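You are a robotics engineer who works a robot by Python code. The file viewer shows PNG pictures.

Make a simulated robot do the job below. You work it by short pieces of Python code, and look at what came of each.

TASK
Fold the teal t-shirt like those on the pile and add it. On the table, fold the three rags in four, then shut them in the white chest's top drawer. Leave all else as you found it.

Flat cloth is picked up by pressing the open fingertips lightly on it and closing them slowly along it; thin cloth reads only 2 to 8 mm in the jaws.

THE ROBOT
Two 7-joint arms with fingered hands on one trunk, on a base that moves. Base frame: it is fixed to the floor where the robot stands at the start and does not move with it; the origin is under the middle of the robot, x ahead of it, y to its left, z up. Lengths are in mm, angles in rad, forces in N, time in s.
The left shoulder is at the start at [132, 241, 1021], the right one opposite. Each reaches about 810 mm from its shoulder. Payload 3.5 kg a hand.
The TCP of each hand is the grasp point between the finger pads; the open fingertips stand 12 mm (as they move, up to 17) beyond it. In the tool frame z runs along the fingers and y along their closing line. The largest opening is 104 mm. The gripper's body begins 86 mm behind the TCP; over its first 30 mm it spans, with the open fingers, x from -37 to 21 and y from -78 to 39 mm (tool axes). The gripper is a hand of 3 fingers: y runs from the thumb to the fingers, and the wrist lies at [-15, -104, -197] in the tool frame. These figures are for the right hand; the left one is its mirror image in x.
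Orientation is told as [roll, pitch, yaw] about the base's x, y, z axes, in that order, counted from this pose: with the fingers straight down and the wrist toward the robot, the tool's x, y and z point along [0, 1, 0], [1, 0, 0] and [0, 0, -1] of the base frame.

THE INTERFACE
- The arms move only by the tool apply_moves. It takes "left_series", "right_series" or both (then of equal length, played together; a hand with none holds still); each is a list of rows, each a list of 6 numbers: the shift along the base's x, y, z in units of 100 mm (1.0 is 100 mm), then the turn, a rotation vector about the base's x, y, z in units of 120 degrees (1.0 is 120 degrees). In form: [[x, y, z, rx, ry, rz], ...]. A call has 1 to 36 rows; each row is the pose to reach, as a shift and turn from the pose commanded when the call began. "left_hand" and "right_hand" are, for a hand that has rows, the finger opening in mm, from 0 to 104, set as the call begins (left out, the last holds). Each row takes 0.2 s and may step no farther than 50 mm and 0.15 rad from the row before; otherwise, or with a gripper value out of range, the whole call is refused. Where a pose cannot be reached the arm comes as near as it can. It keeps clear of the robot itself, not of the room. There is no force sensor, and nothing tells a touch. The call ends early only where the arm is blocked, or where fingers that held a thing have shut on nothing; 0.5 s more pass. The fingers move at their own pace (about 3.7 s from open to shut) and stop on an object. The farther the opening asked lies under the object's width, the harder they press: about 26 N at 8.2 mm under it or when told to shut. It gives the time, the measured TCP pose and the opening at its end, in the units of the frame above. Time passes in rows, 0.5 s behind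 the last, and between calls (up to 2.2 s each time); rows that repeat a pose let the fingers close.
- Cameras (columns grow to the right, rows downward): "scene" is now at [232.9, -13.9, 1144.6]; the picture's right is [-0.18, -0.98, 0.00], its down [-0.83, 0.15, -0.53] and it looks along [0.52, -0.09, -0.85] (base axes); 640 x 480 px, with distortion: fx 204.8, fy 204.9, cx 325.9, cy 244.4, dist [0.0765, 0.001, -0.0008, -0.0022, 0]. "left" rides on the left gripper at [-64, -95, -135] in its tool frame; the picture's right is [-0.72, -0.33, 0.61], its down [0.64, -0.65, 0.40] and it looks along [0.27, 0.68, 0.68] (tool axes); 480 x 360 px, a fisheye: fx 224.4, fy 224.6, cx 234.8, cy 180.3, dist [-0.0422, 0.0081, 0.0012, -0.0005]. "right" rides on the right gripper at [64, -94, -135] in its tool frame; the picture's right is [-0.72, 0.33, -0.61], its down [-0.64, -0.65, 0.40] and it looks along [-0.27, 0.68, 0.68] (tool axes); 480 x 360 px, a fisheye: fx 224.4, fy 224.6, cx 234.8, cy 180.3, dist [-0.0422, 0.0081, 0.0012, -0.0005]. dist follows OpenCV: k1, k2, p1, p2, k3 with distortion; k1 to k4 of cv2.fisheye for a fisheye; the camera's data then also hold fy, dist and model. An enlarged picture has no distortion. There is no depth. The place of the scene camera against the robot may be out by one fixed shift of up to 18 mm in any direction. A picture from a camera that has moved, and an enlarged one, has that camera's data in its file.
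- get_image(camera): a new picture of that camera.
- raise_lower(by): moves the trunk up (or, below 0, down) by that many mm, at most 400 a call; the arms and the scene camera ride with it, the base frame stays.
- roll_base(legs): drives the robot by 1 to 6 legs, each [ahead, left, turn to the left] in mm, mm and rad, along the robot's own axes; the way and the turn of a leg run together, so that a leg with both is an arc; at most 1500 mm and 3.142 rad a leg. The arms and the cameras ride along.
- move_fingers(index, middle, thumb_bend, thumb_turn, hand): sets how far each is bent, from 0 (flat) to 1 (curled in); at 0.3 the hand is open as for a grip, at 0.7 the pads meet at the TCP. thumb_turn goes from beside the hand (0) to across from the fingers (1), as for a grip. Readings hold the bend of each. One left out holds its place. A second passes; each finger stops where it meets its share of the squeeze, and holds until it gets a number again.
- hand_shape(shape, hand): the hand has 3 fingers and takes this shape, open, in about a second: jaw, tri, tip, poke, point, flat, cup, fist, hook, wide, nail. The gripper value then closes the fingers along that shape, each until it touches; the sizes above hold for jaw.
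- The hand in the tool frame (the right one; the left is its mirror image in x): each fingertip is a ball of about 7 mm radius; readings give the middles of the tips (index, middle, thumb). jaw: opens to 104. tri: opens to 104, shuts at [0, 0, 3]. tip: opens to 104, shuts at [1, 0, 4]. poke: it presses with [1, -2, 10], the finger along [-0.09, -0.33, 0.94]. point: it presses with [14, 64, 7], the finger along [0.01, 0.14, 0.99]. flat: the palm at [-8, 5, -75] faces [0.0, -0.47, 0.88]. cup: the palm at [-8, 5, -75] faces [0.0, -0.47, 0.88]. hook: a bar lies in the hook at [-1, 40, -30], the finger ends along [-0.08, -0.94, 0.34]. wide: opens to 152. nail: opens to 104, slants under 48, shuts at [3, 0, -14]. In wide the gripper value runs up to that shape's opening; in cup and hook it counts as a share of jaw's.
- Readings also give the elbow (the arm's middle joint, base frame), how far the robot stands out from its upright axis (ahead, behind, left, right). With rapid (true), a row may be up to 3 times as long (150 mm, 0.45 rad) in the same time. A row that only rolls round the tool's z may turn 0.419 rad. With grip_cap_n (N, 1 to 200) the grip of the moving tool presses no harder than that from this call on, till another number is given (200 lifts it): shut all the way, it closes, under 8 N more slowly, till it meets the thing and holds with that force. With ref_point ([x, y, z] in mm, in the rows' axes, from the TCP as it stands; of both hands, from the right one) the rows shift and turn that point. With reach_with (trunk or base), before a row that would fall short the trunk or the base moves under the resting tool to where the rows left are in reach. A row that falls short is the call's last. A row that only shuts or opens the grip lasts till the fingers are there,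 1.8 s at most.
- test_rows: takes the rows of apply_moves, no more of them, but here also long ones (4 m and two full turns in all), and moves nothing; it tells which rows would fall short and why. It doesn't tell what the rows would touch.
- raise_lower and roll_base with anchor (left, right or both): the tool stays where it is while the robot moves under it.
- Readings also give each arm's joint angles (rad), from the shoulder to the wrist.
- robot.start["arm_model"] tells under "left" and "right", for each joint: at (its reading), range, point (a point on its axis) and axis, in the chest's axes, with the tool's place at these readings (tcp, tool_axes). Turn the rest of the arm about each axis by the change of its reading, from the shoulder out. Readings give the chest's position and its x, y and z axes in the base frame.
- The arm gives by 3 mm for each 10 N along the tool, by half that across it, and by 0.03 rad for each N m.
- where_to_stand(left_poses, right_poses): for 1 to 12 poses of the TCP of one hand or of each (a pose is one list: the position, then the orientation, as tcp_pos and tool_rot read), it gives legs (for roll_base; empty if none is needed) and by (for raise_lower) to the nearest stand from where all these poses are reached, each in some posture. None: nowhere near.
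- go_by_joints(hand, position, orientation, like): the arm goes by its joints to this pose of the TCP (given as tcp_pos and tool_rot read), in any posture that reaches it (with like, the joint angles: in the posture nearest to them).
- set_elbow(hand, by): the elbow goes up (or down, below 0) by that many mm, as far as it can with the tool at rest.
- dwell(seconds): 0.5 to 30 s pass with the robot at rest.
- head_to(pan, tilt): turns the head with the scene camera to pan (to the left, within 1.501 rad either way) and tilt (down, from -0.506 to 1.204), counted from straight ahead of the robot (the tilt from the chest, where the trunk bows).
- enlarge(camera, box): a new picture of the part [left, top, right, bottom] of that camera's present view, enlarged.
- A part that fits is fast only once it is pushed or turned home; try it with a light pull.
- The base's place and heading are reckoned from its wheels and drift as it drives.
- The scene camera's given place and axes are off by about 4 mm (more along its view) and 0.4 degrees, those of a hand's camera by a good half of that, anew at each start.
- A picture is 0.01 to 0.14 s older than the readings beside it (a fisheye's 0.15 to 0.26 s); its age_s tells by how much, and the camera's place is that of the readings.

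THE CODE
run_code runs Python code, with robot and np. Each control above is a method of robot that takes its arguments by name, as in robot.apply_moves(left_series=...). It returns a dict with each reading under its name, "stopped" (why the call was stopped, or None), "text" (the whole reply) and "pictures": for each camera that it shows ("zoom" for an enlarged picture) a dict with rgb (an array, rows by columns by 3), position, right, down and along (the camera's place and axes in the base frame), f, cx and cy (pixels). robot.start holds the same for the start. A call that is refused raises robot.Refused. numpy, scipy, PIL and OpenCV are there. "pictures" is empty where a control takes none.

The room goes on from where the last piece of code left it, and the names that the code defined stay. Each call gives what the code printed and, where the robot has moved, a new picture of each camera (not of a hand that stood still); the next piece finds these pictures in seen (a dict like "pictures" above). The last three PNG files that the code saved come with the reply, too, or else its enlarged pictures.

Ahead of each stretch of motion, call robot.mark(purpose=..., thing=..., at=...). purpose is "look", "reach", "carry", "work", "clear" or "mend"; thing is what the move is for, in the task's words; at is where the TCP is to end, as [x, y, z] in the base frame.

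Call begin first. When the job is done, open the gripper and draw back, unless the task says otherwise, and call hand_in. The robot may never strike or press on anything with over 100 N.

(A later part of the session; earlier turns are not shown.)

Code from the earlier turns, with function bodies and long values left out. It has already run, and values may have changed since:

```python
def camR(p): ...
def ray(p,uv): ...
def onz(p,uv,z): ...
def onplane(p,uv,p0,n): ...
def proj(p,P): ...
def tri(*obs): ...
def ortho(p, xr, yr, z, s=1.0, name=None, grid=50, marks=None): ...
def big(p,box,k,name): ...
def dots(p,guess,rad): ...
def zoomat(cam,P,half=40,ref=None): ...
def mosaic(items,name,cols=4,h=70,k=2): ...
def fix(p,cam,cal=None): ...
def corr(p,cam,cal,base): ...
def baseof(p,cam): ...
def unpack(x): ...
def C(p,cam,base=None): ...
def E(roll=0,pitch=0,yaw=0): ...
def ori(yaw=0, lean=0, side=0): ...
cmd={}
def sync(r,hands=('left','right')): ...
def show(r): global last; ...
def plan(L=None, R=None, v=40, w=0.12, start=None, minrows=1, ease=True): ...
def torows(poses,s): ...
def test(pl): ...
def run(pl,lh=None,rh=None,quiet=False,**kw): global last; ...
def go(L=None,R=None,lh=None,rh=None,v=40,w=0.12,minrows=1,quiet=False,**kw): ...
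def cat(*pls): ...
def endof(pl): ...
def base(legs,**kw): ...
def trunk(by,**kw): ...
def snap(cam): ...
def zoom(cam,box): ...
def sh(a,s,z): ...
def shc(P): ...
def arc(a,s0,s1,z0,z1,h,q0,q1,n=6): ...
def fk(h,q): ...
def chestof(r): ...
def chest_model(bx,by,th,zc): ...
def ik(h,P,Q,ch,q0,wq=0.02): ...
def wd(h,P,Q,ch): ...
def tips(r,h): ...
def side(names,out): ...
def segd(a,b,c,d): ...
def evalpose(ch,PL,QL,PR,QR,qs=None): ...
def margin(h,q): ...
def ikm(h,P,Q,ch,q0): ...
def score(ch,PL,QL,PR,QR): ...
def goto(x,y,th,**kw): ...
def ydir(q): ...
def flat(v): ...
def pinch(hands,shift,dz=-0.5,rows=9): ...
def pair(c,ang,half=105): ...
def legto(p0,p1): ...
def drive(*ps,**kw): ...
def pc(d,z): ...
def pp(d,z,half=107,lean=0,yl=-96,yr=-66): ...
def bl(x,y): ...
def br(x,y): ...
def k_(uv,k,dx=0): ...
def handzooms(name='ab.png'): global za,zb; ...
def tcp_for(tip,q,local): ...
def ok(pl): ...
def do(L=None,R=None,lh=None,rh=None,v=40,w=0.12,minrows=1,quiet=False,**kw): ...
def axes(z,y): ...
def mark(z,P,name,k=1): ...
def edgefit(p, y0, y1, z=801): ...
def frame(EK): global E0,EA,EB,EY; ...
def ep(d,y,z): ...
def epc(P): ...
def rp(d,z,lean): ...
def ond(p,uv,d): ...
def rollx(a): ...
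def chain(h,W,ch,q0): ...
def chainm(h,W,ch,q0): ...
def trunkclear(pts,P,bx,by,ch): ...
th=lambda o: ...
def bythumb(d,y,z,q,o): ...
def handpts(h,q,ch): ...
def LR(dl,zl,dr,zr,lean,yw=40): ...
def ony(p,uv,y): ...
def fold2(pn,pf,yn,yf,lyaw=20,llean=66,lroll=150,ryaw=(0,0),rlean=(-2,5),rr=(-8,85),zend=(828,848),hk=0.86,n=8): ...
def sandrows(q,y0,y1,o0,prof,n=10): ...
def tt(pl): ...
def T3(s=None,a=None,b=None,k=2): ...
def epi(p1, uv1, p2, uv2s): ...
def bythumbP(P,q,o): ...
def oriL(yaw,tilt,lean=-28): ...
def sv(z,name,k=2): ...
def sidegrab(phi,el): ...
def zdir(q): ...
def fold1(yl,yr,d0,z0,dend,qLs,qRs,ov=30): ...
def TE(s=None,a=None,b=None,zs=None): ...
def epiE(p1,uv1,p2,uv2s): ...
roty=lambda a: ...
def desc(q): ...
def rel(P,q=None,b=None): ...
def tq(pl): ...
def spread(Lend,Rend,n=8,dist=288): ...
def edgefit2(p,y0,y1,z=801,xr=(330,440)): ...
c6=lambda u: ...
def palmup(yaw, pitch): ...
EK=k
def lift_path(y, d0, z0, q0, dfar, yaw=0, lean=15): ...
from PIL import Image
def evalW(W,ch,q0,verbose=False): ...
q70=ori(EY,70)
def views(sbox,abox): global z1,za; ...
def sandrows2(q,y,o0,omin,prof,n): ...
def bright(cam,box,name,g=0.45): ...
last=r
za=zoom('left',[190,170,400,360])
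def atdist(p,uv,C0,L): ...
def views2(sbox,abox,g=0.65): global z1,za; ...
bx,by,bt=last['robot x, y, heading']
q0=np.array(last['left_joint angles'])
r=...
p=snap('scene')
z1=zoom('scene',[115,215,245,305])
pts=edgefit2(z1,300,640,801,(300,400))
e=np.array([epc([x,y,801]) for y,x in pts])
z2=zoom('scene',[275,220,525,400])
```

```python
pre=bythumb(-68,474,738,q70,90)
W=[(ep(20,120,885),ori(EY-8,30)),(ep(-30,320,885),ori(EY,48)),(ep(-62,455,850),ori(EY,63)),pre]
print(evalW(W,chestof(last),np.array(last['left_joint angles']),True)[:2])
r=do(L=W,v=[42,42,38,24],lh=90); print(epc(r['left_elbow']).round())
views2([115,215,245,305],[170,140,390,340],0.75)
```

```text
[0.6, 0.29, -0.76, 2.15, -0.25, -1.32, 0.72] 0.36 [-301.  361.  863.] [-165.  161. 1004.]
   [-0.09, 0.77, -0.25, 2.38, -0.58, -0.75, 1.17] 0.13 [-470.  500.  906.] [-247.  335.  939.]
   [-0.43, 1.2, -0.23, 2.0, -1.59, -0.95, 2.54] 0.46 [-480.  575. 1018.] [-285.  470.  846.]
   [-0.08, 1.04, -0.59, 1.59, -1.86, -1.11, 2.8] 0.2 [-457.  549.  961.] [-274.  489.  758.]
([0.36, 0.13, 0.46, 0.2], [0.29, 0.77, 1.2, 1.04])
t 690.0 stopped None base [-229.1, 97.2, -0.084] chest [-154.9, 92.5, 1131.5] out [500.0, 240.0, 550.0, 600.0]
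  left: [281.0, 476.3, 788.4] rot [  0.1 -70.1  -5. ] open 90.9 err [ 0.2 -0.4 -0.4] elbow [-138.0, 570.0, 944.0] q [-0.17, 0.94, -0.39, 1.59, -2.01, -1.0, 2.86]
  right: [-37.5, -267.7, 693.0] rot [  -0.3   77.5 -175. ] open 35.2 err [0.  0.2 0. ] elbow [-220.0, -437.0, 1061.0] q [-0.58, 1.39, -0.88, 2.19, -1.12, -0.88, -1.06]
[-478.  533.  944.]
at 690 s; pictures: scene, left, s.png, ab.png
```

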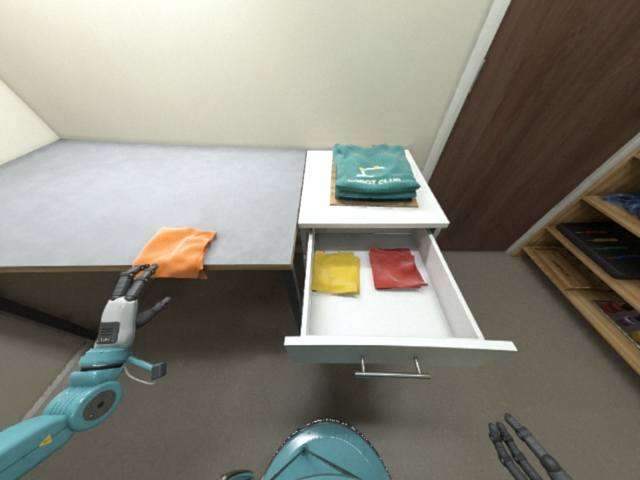

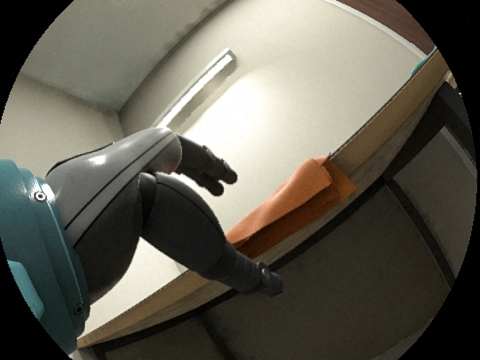

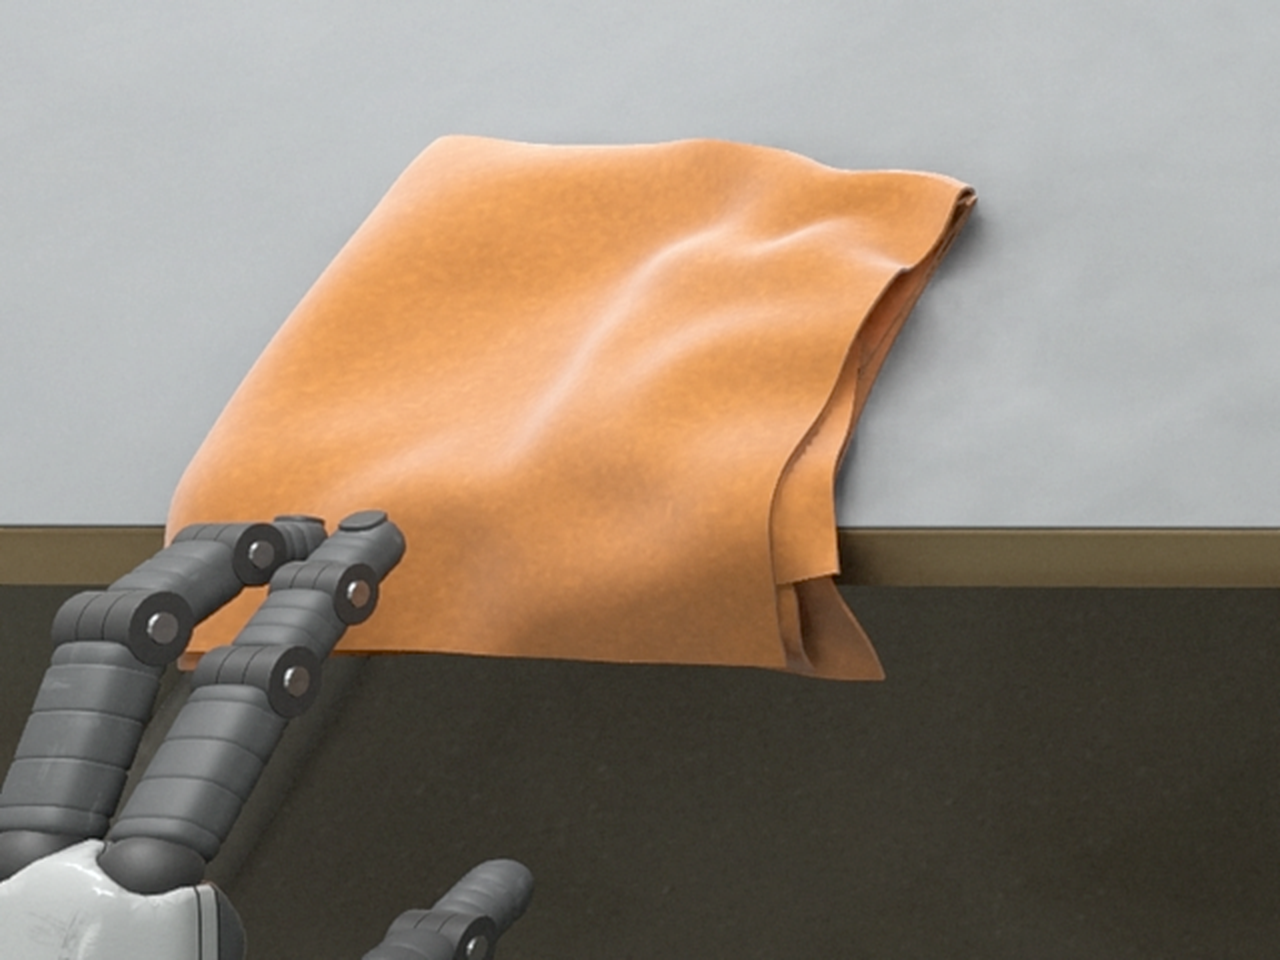

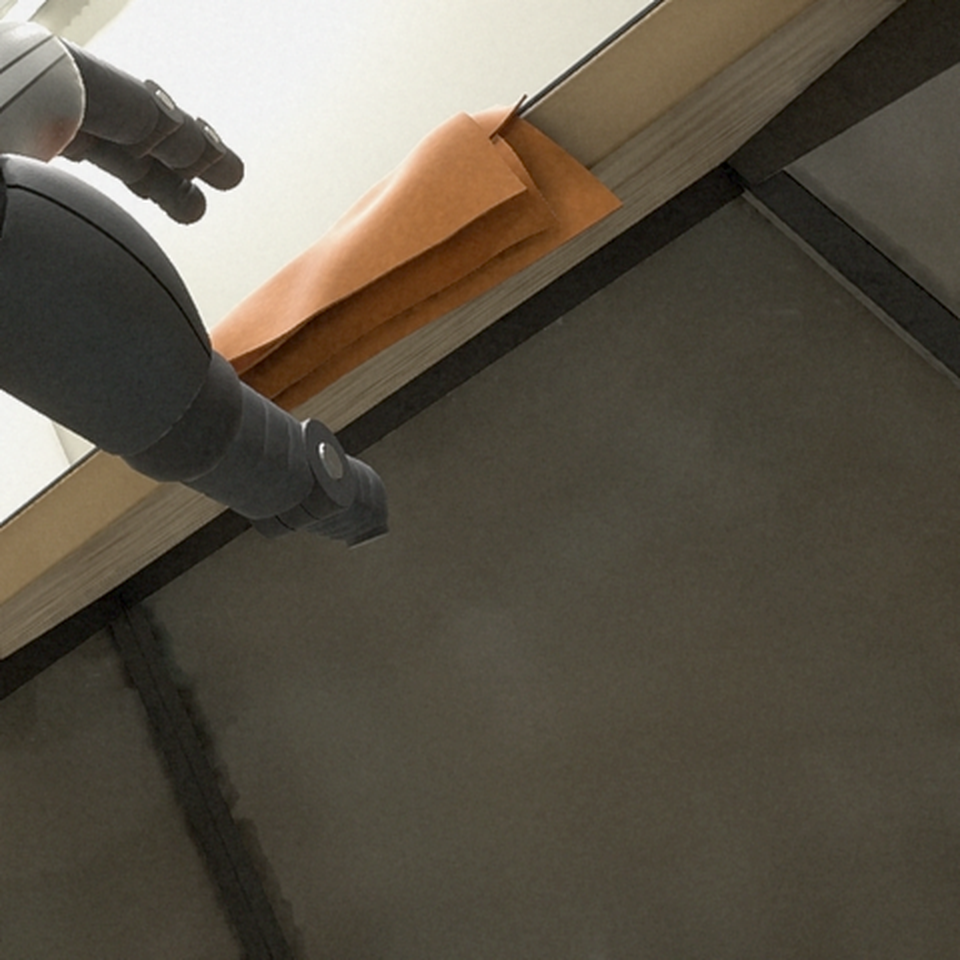

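```python
TE((786,667),(527,189)); TE((885,680),(622,207)); TE((839,573),(526,96)); TE((810,672),(556,224))
top=[(527,189),(450,232),(380,278),(310,320),(230,362)]
for uv in [(700,663),(600,660),(500,656),(400,651)]: epiE(z1,uv,za,top)
for uv in [(480,293),(400,343),(330,385),(290,412)]: print(uv,[epc(ond(za,k_(uv,2),d)).round() for d in (-15,-25)])
profO=[(0,16,732),(0.3,13,739),(0.7,3,750),(1.1,-7,761),(1.4,-11.5,772),(1.8,-12,788),(2.2,-12,801)]
pl=cat(plan(L=[bythumb(-35,474,731,q70,90),bythumb(16,474,732,q70,90)],v=25),{'left':sandrows2(q70,474,90,32,profO,11)}); tt(pl)
```

```text
[-23.7 402.8 774.1] [0.7 0.7]
[-16.7 387.8 756.6] [0.6 0.6]
[-10.9 384.2 797.6] [0.5 0.5]
[-18.3 403.5 763. ] [1.1 1.1]
(700, 663) [-23.9 424.2 776.7] [0. 0.]
(600, 660) [-24.  448.6 778.5] [0.1 0.1]
(500, 656) [-24.3 472.5 780.9] [0.1 0.1]
(400, 651) [-24.9 495.5 784.3] [0. 0.]
(480, 293) [array([-15., 431., 760.]), array([-25., 430., 759.])]
(400, 343) [array([-15., 459., 761.]), array([-25., 456., 760.])]
(330, 385) [array([-15., 485., 763.]), array([-25., 481., 762.])]
(290, 412) [array([-15., 501., 764.]), array([-25., 497., 763.])]
15 every row is in reach left
at 690 s; pictures: scene
```

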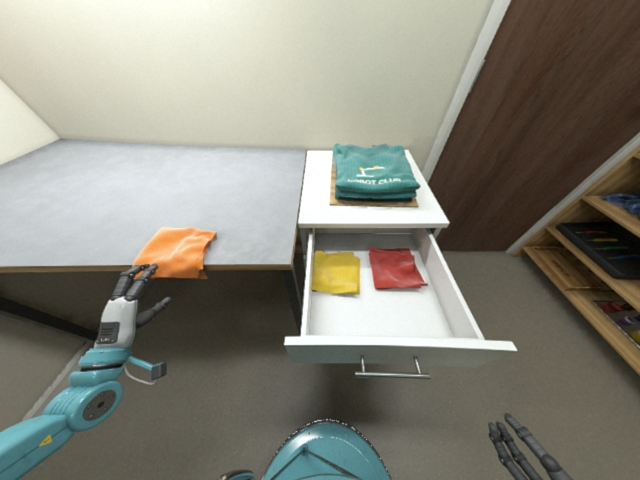

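```python
robot.mark(purpose='reach',thing='orange rag',at=ep(-8,474,820).round().tolist())
r=do(L=[bythumb(-35,474,731,q70,90),bythumb(16,474,732,q70,90)],v=25,quiet=True)
pl={'left':sandrows2(q70,474,90,32,profO,11)}; ok(pl); r=run(pl,lh=32)
print([epc(t).round() for t in tips(last,'left')])
views2([115,215,245,305],[170,130,360,310],0.6)
```

```text
STOPPED stopped in row 10 (left hand): the held thing left the tool; the commanded pose is now the measured one
t 693.6 stopped stopped in row 10 (left hand): the held thing left the tool; the commanded pose is now the measured one base [-229.1, 97.2, -0.084] chest [-154.6, 92.5, 1131.0] out [540.0, 240.0, 550.0, 600.0]
  left: [327.2, 473.1, 818.5] rot [  0.1 -70.   -5. ] open 28.8 err [ 0.5  0.1 -6.1] elbow [-117.0, 570.0, 941.0] q [-0.07, 0.94, -0.35, 1.61, -1.96, -0.85, 2.82]
  right: [-37.5, -267.7, 692.8] rot [  -0.3   77.5 -175. ] open 35.2 err [ 0.   0.2 -0.2] elbow [-220.0, -437.0, 1060.0] q [-0.58, 1.39, -0.88, 2.19, -1.12, -0.88, -1.06]
[array([  6., 468., 839.]), array([  6., 485., 840.]), array([-12., 474., 795.])]
at 694 s; pictures: scene, left, s.png, ab.png
```

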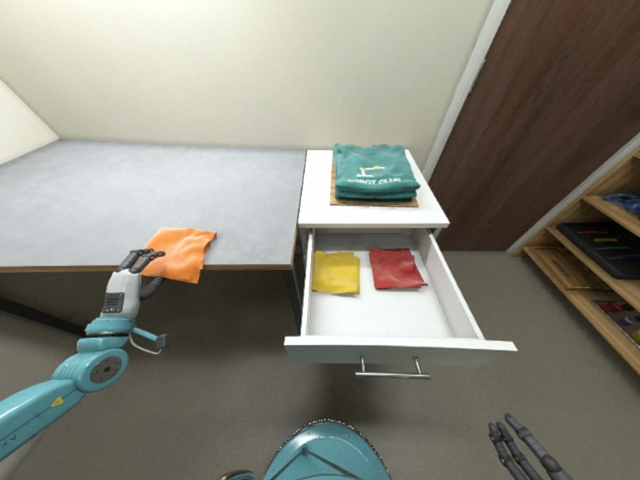

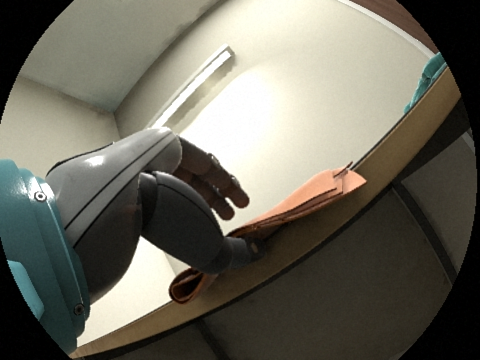

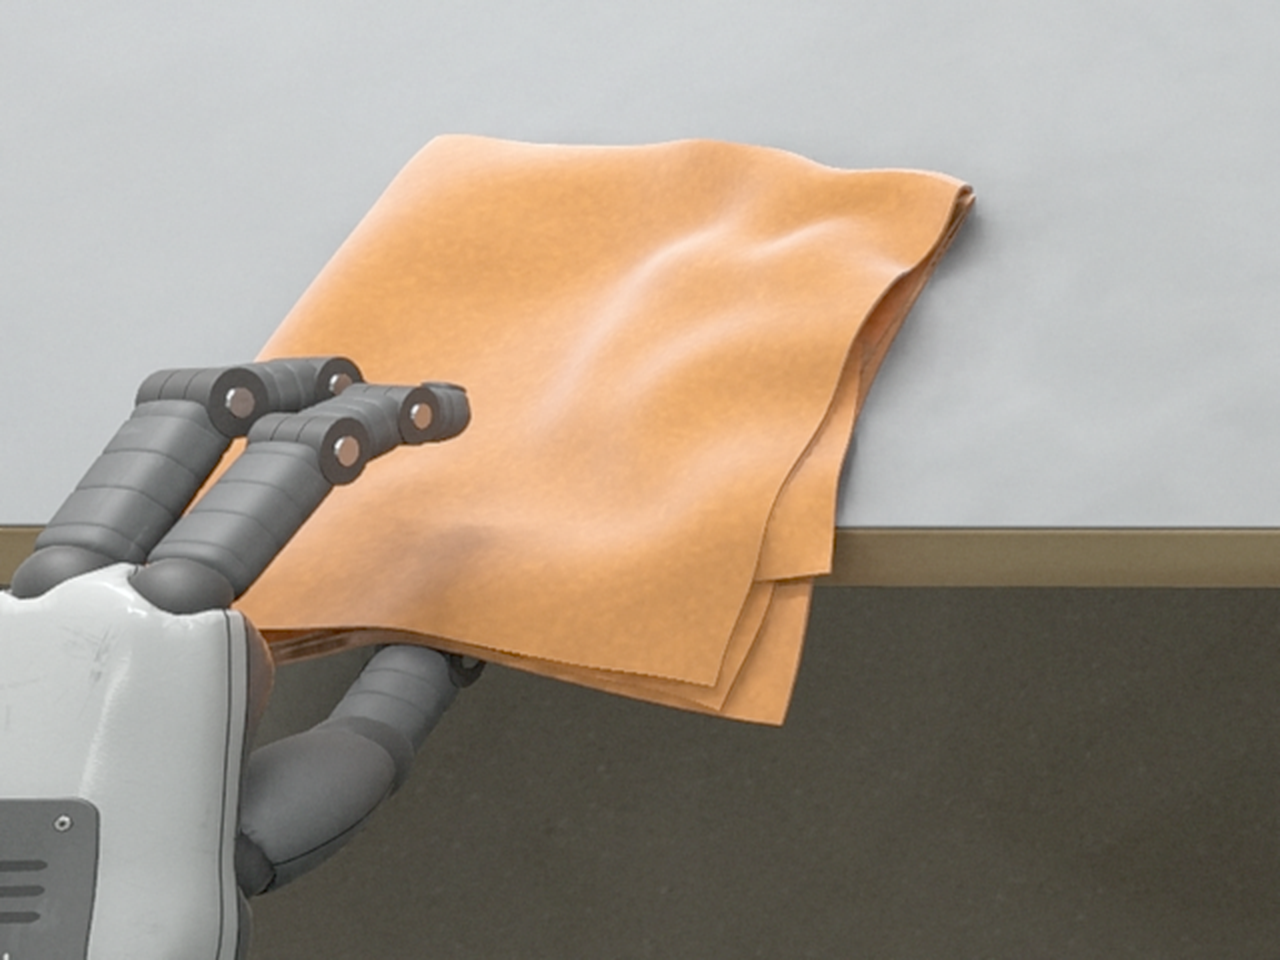

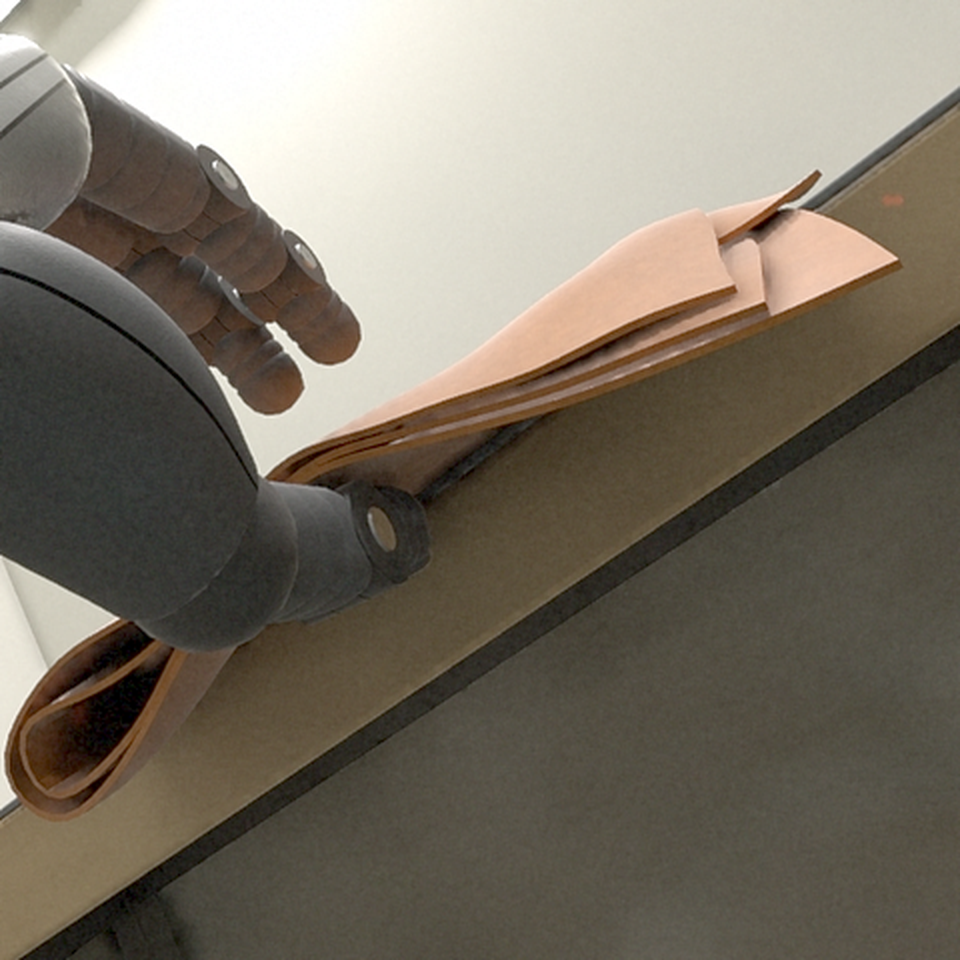

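```python
profO2=[(0,-12,795),(0.3,-12,804),(0.6,-10,811),(0.9,-7,814),(2,-7,815)]
pl={'left':sandrows2(q70,474,29,0,profO2,8)}; ok(pl); r=run(pl,lh=0)
print([epc(t).round() for t in tips(last,'left')],last['left_fingertips'])
views2([115,215,245,305],[170,130,360,310],0.6)
```

```text
t 695.4 stopped None base [-229.1, 97.2, -0.084] chest [-154.7, 92.5, 1131.0] out [530.0, 240.0, 550.0, 600.0]
  left: [326.3, 472.9, 823.0] rot [  0.1 -70.   -5. ] open 0.0 err [ 0.  -0.1 -0.2] elbow [-119.0, 572.0, 944.0] q [-0.08, 0.95, -0.34, 1.64, -1.95, -0.85, 2.81]
  right: [-37.5, -267.7, 692.9] rot [  -0.3   77.5 -175. ] open 35.2 err [ 0.   0.2 -0.1] elbow [-220.0, -437.0, 1061.0] q [-0.58, 1.39, -0.88, 2.19, -1.12, -0.88, -1.06]
[array([ -2., 467., 825.]), array([ -1., 483., 824.]), array([ -7., 473., 811.])] [[-7.1, 3.2, 4.0], [8.7, 3.5, 5.3], [-1.2, -11.1, 3.8]]
at 696 s; pictures: scene, left, s.png, ab.png
```

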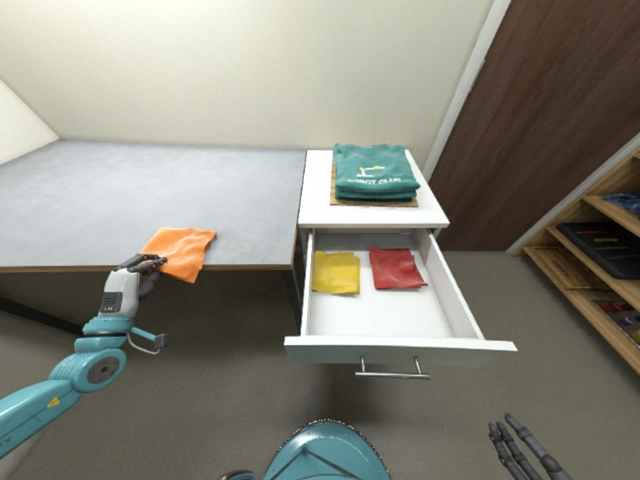

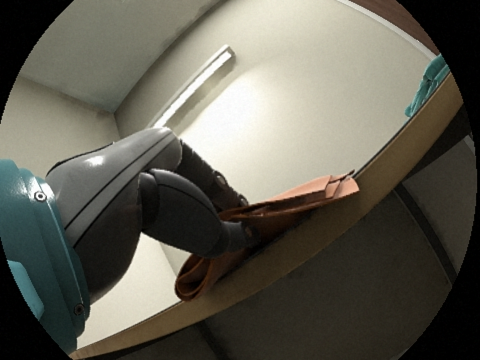

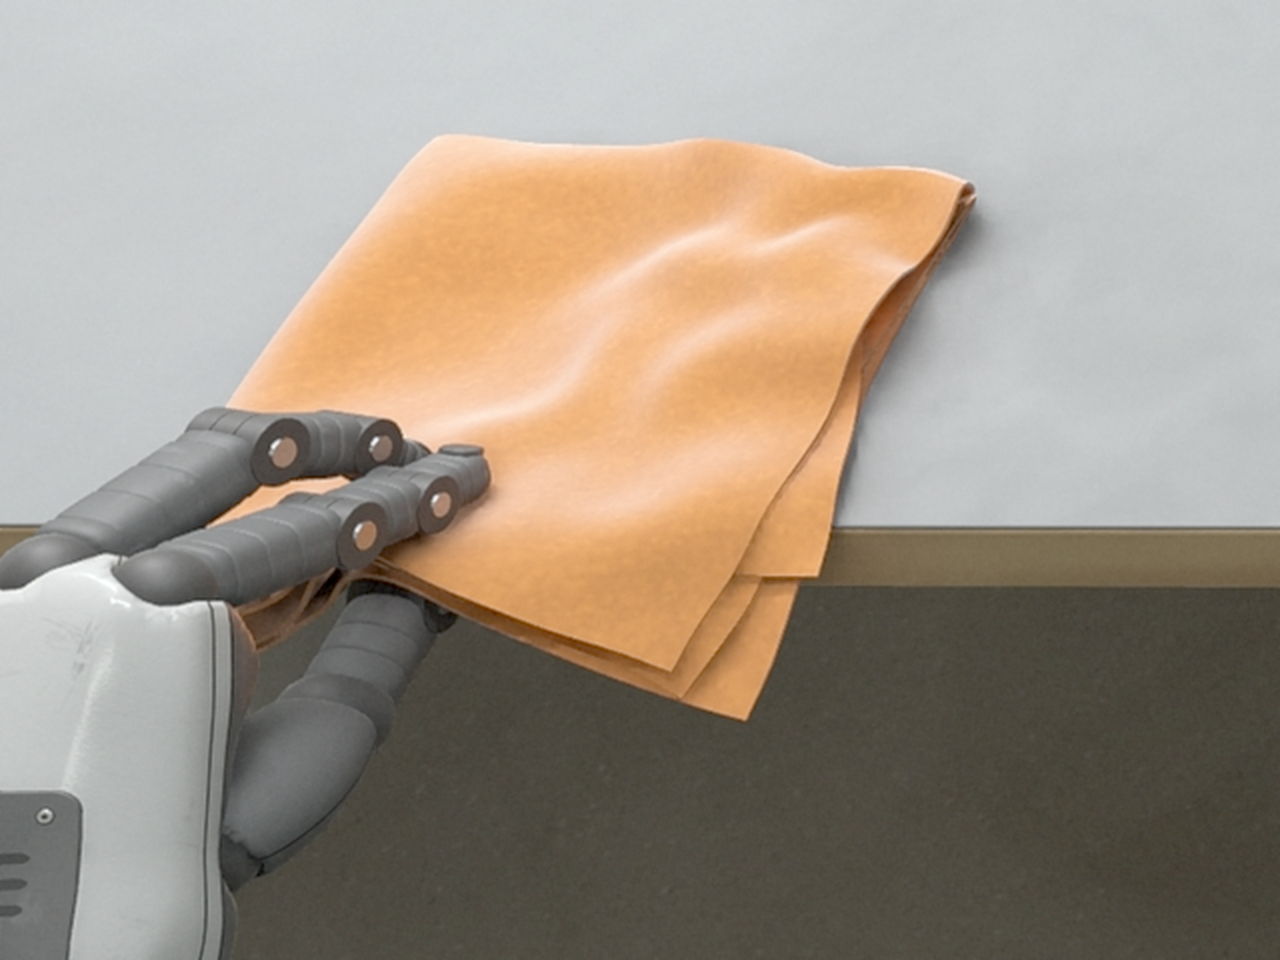

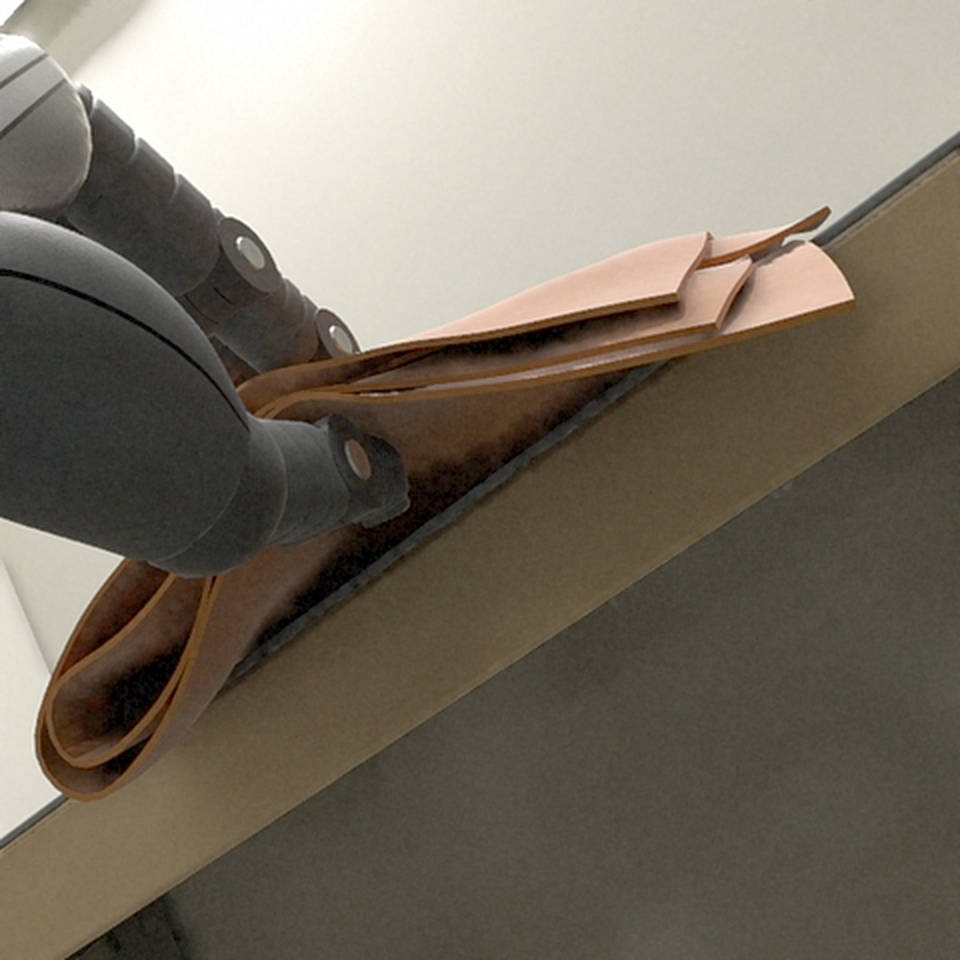

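```python
W=[(ep(5,474,860),ori(EY,58)),(ep(34,473,903),ori(EY,42)),(ep(72,468,936),ori(EY,28)),(ep(84,440,972),ori(EY-4,18))]
print(evalW(W,chestof(last),np.array(last['left_joint angles']),True)[:2])
pl=plan(L=W,v=18,w=0.09); tt(pl)
```

```text
[-0.19, 1.15, -0.2, 1.9, -1.43, -0.63, 2.45] 0.55 [-457.  569.  998.] [-218.  489.  876.]
   [-0.06, 1.39, -0.14, 2.03, -0.44, -0.49, 1.78] 0.48 [-422.  592. 1063.] [-176.  488.  980.]
   [0.59, 1.29, -0.43, 1.93, 0.62, -0.68, 0.79] 0.59 [-374.  582. 1049.] [-113.  483. 1061.]
   [0.94, 1.14, -0.51, 1.83, 0.93, -1.02, 0.46] 0.68 [-323.  564. 1042.] [ -75.  466. 1127.]
([0.55, 0.48, 0.59, 0.68], [1.15, 1.39, 1.29, 1.14])
11 every row is in reach left
at 696 s; pictures: scene
```

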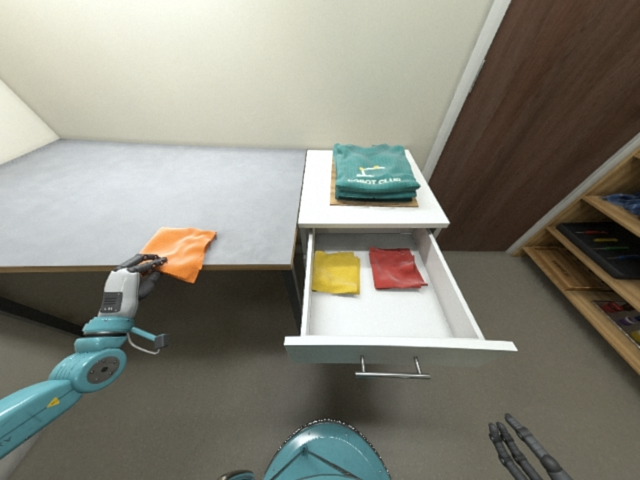

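```python
robot.mark(purpose='carry',thing='orange rag',at=ep(-78,-120,672).round().tolist())
W=[(ep(5,472,860),ori(EY,61)),(ep(34,464,903),ori(EY,48)),(ep(58,456,926),ori(EY,39))]
print(evalW(W,chestof(last),np.array(last['left_joint angles']),True)[:2])
r=do(L=W,v=18,w=0.09)
qq=r['left_joint angles']
if r['stopped'] is None and qq[1]<1.4 and qq[0]>-0.1:
    r=do(L=[(ep(76,440,950),ori(EY-2,27)),(ep(72,380,975),ori(EY-10,16))],v=20,w=0.1)
views2([100,150,290,290],[170,150,410,360],0.7)
```

```text
[-0.19, 1.06, -0.17, 1.87, -1.57, -0.61, 2.51] 0.49 [-464.  558.  977.] [-218.  487.  864.]
   [-0.08, 1.27, -0.13, 2.03, -0.67, -0.5, 1.86] 0.48 [-432.  583. 1029.] [-183.  479.  957.]
   [0.28, 1.32, -0.31, 2.03, 0.01, -0.54, 1.32] 0.48 [-400.  586. 1046.] [-147.  471. 1014.]
([0.49, 0.48, 0.48], [1.06, 1.27, 1.32])
t 697.5 stopped None base [-221.6, 94.8, -0.085] chest [-154.8, 92.5, 1131.0] out [600.0, 240.0, 600.0, 600.0]
  left: [389.4, 449.9, 926.0] rot [ -0.1 -38.9  -4.5] open 0.0 err [-0.3  0.1 -0. ] elbow [-51.0, 620.0, 1066.0] q [0.42, 1.39, -0.5, 2.03, -0.07, -0.55, 1.48]
  right: [-37.5, -267.5, 693.0] rot [  -0.3   77.5 -175. ] open 35.2 err [0.  0.4 0. ] elbow [-220.0, -437.0, 1060.0] q [-0.58, 1.39, -0.88, 2.19, -1.12, -0.88, -1.06]
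t 699.3 stopped None base [-221.6, 94.8, -0.085] chest [-154.7, 92.6, 1131.0] out [640.0, 240.0, 580.0, 600.0]
  left: [397.2, 372.6, 974.9] rot [  0.1 -16.  -15. ] open 0.0 err [-0.2 -0.3 -0.1] elbow [34.0, 585.0, 1059.0] q [1.13, 1.14, -0.75, 1.92, 0.97, -1.04, 0.53]
  right: [-37.5, -267.5, 693.0] rot [  -0.3   77.5 -175. ] open 35.2 err [0.  0.4 0. ] elbow [-220.0, -437.0, 1061.0] q [-0.58, 1.39, -0.88, 2.19, -1.12, -0.88, -1.06]
at 700 s; pictures: scene, left, s.png, ab.png
```

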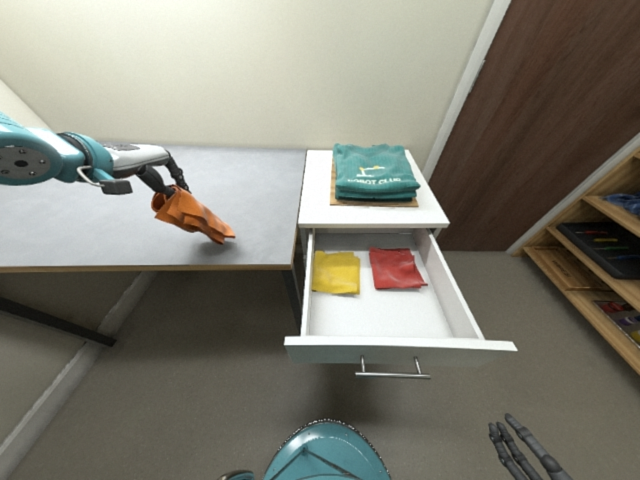

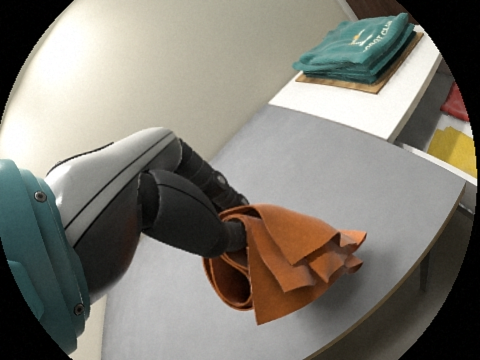

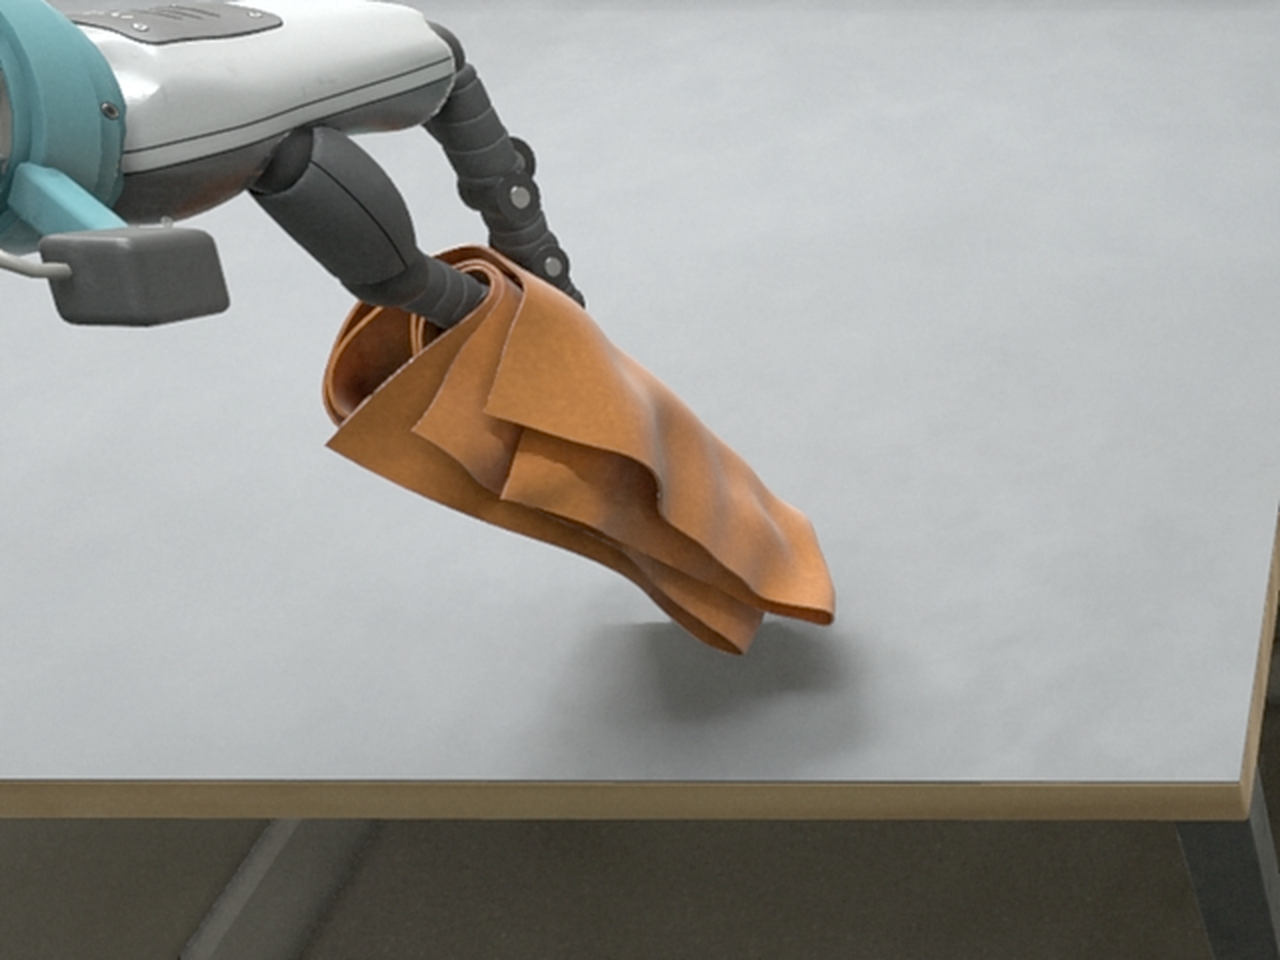

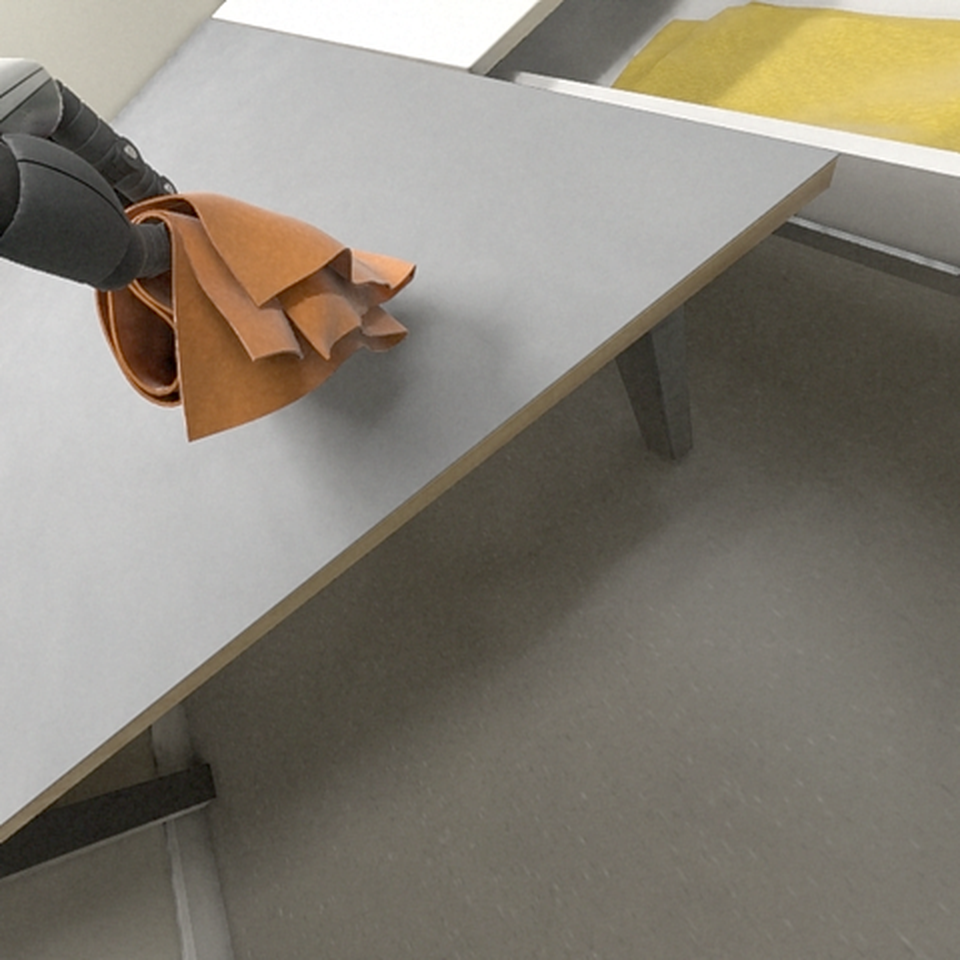

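```python
T0=epc(last['left_tcp_pos'])
for s,a in [((833,622),(415,268)),((745,655),(406,337)),((327,445),(189,441)),((413,430),(253,360)),((486,411),(259,307)),((501,497),(328,358))]:
    print((TE(s,a)-T0).round())
print(epc(onz(z1,k_((1240,782),2),801)).round(1),epc(onz(z1,k_((100,780),2),801)).round(1))
z2=zoom('scene',[275,220,525,400])
for uv,z in [((52,675),776),((1230,678),776),((57,632),776),((1208,634),776),((182,625),742),((1055,628),742),((195,390),655),((432,411),655),((535,381),650),((806,358),655)]:
    print(uv,epc(onz(z2,k_(uv,2),z)).round())
Image.fromarray(z2['rgb']).resize((1280,960),Image.LANCZOS).save('b.png')
qs=ori(EY-90,12)
W=[(ep(20,220,975),ori(EY-45,14)),(ep(-60,50,950),ori(EY-82,12)),(ep(-80,10,870),qs),(ep(-80,8,810),qs),(ep(-80,-12,783),qs),(ep(-80,-90,733),qs),(ep(-80,-145,672),qs),(ep(-115,-185,675),ori(EY-100,16))]
print(evalW(W,chestof(last),np.array(last['left_joint angles']),True)[:2])
tt(plan(L=W,v=30))
```

```text
[ 50.3 314.3 846. ] [4.7 4.7]
[ -22.  -65. -129.]
[ 32.1 344.2 844. ] [2.4 2.4]
[ -40.  -35. -131.]
[-10.1 399.7 983.7] [0.4 0.4]
[-82.  20.   9.]
[ -8.9 372.  988.4] [0.1 0.1]
[-81.  -8.  14.]
[  9.1 364.9 979. ] [1.7 1.7]
[-63. -15.   4.]
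[ -6.2 362.  960. ] [0.4 0.4]
[-78. -18. -15.]
[ -0.1 156.6 801. ] [  2.3 607.6 801. ]
(52, 675) [-196.  150.  776.]
(1230, 678) [-198. -332.  776.]
(57, 632) [-179.  150.  776.]
(1208, 634) [-181. -333.  776.]
(182, 625) [-165.  100.  742.]
(1055, 628) [-168. -293.  742.]
(195, 390) [  1. 107. 655.]
(432, 411) [-14. -37. 655.]
(535, 381) [   9. -104.  650.]
(806, 358) [  22. -274.  655.]
   [1.24, 0.94, -0.86, 2.0, 1.28, -1.06, 0.14] 0.52 [-256.  527. 1046.] [ -75.  336. 1141.]
   [1.39, 0.57, -1.12, 1.9, 1.51, -1.05, -0.22] 0.61 [-181.  436. 1040.] [ -65.  194. 1121.]
   [1.26, 0.45, -1.22, 1.8, 1.47, -0.96, -0.42] 0.71 [-183.  404.  999.] [ -65.  153. 1041.]
   [1.16, 0.44, -1.27, 1.71, 1.43, -0.88, -0.53] 0.8 [-196.  398.  972.] [-65. 151. 981.]
   [1.13, 0.37, -1.3, 1.63, 1.39, -0.84, -0.56] 0.77 [-197.  378.  960.] [-65. 131. 954.]
   [1.16, 0.11, -1.47, 1.31, 1.43, -0.67, -0.61] 0.51 [-185.  301.  957.] [-65.  53. 904.]
   [1.11, -0.17, -1.57, 0.83, 1.7, -0.55, -0.95] 0.24 [-203.  217.  949.] [-65.  -2. 843.]
   [1.09, -0.33, -1.57, 0.61, 1.99, -0.65, -1.35] 0.08 [-220.  172.  954.] [-73. -35. 836.]
([0.52, 0.61, 0.71, 0.8, 0.77, 0.51, 0.24, 0.08], [0.94, 0.57, 0.45, 0.44, 0.37, 0.11, -0.17, -0.33])
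26 every row is in reach left
at 702 s; pictures: scene, b.png
```

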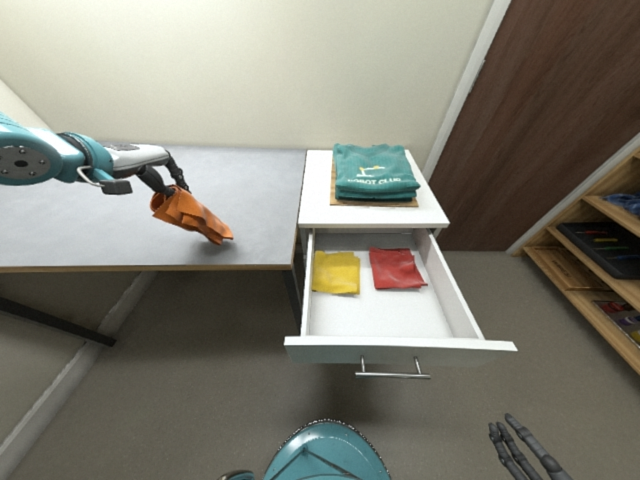

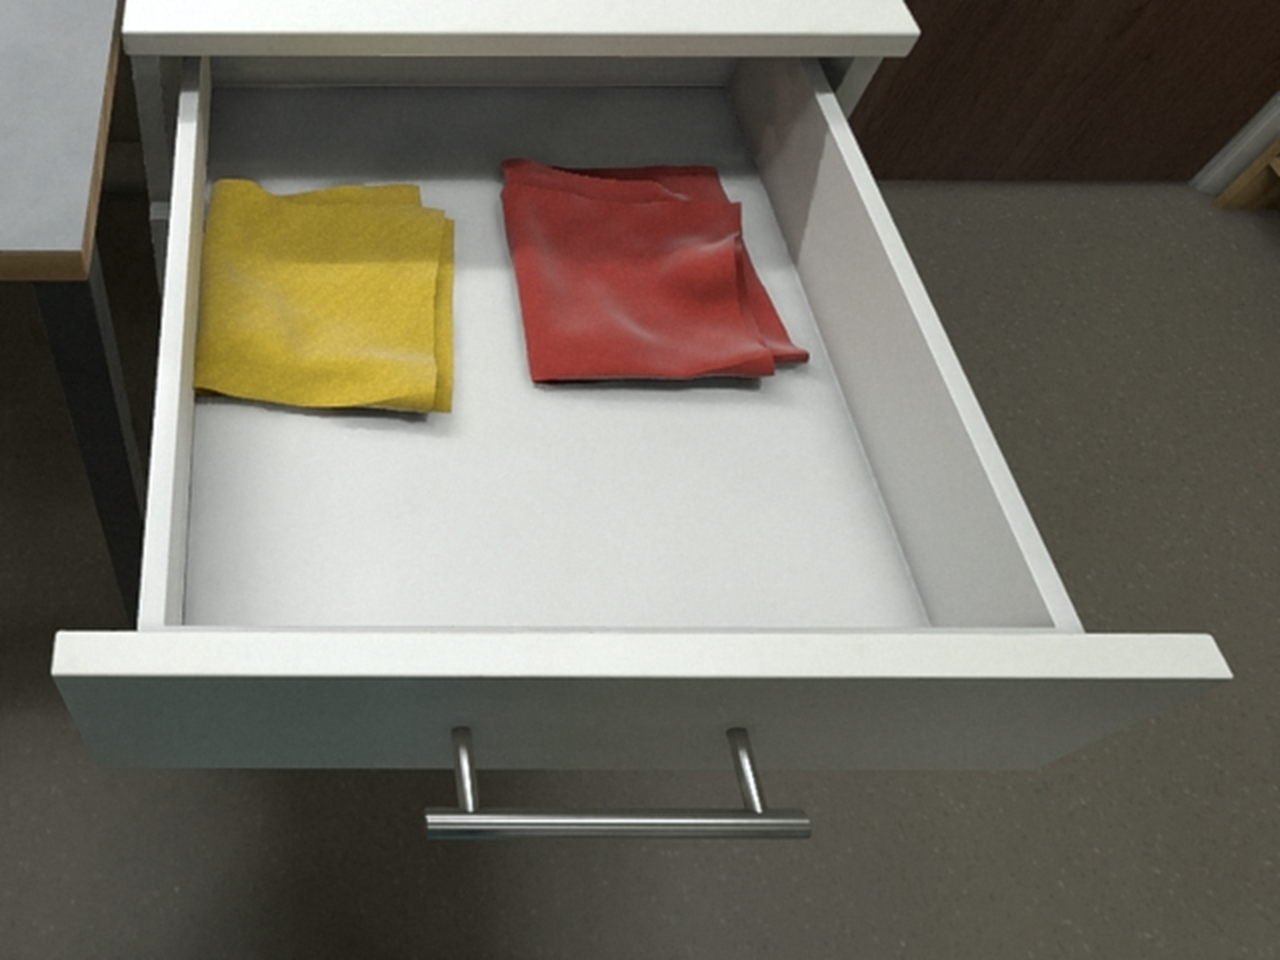

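```python
qs=ori(EY-90,12)
W=[(ep(20,220,975),ori(EY-45,14)),(ep(-58,55,950),ori(EY-82,12)),(ep(-76,14,880),qs),(ep(-76,12,800),qs)]
r=do(L=W,v=[32,32,26,20],w=0.11); print(epc(r['left_elbow']).round())
views2([285,250,415,350],[170,150,410,360],0.7)
```

```text
t 706.2 stopped None base [-221.6, 94.7, -0.085] chest [-154.9, 92.5, 1131.4] out [520.0, 240.0, 410.0, 600.0]
  left: [219.9, 18.4, 799.7] rot [ -0.2 -12.1 -94.6] open 0.0 err [-0.   0.3 -0.3] elbow [117.0, 407.0, 949.0] q [1.06, 0.41, -1.15, 1.68, 1.38, -0.96, -0.6]
  right: [-37.5, -267.7, 693.0] rot [  -0.3   77.5 -175. ] open 35.2 err [0.  0.2 0. ] elbow [-220.0, -437.0, 1061.0] q [-0.58, 1.39, -0.88, 2.19, -1.12, -0.88, -1.06]
[-210.  391.  949.]
at 706 s; pictures: scene, left, s.png, ab.png
```

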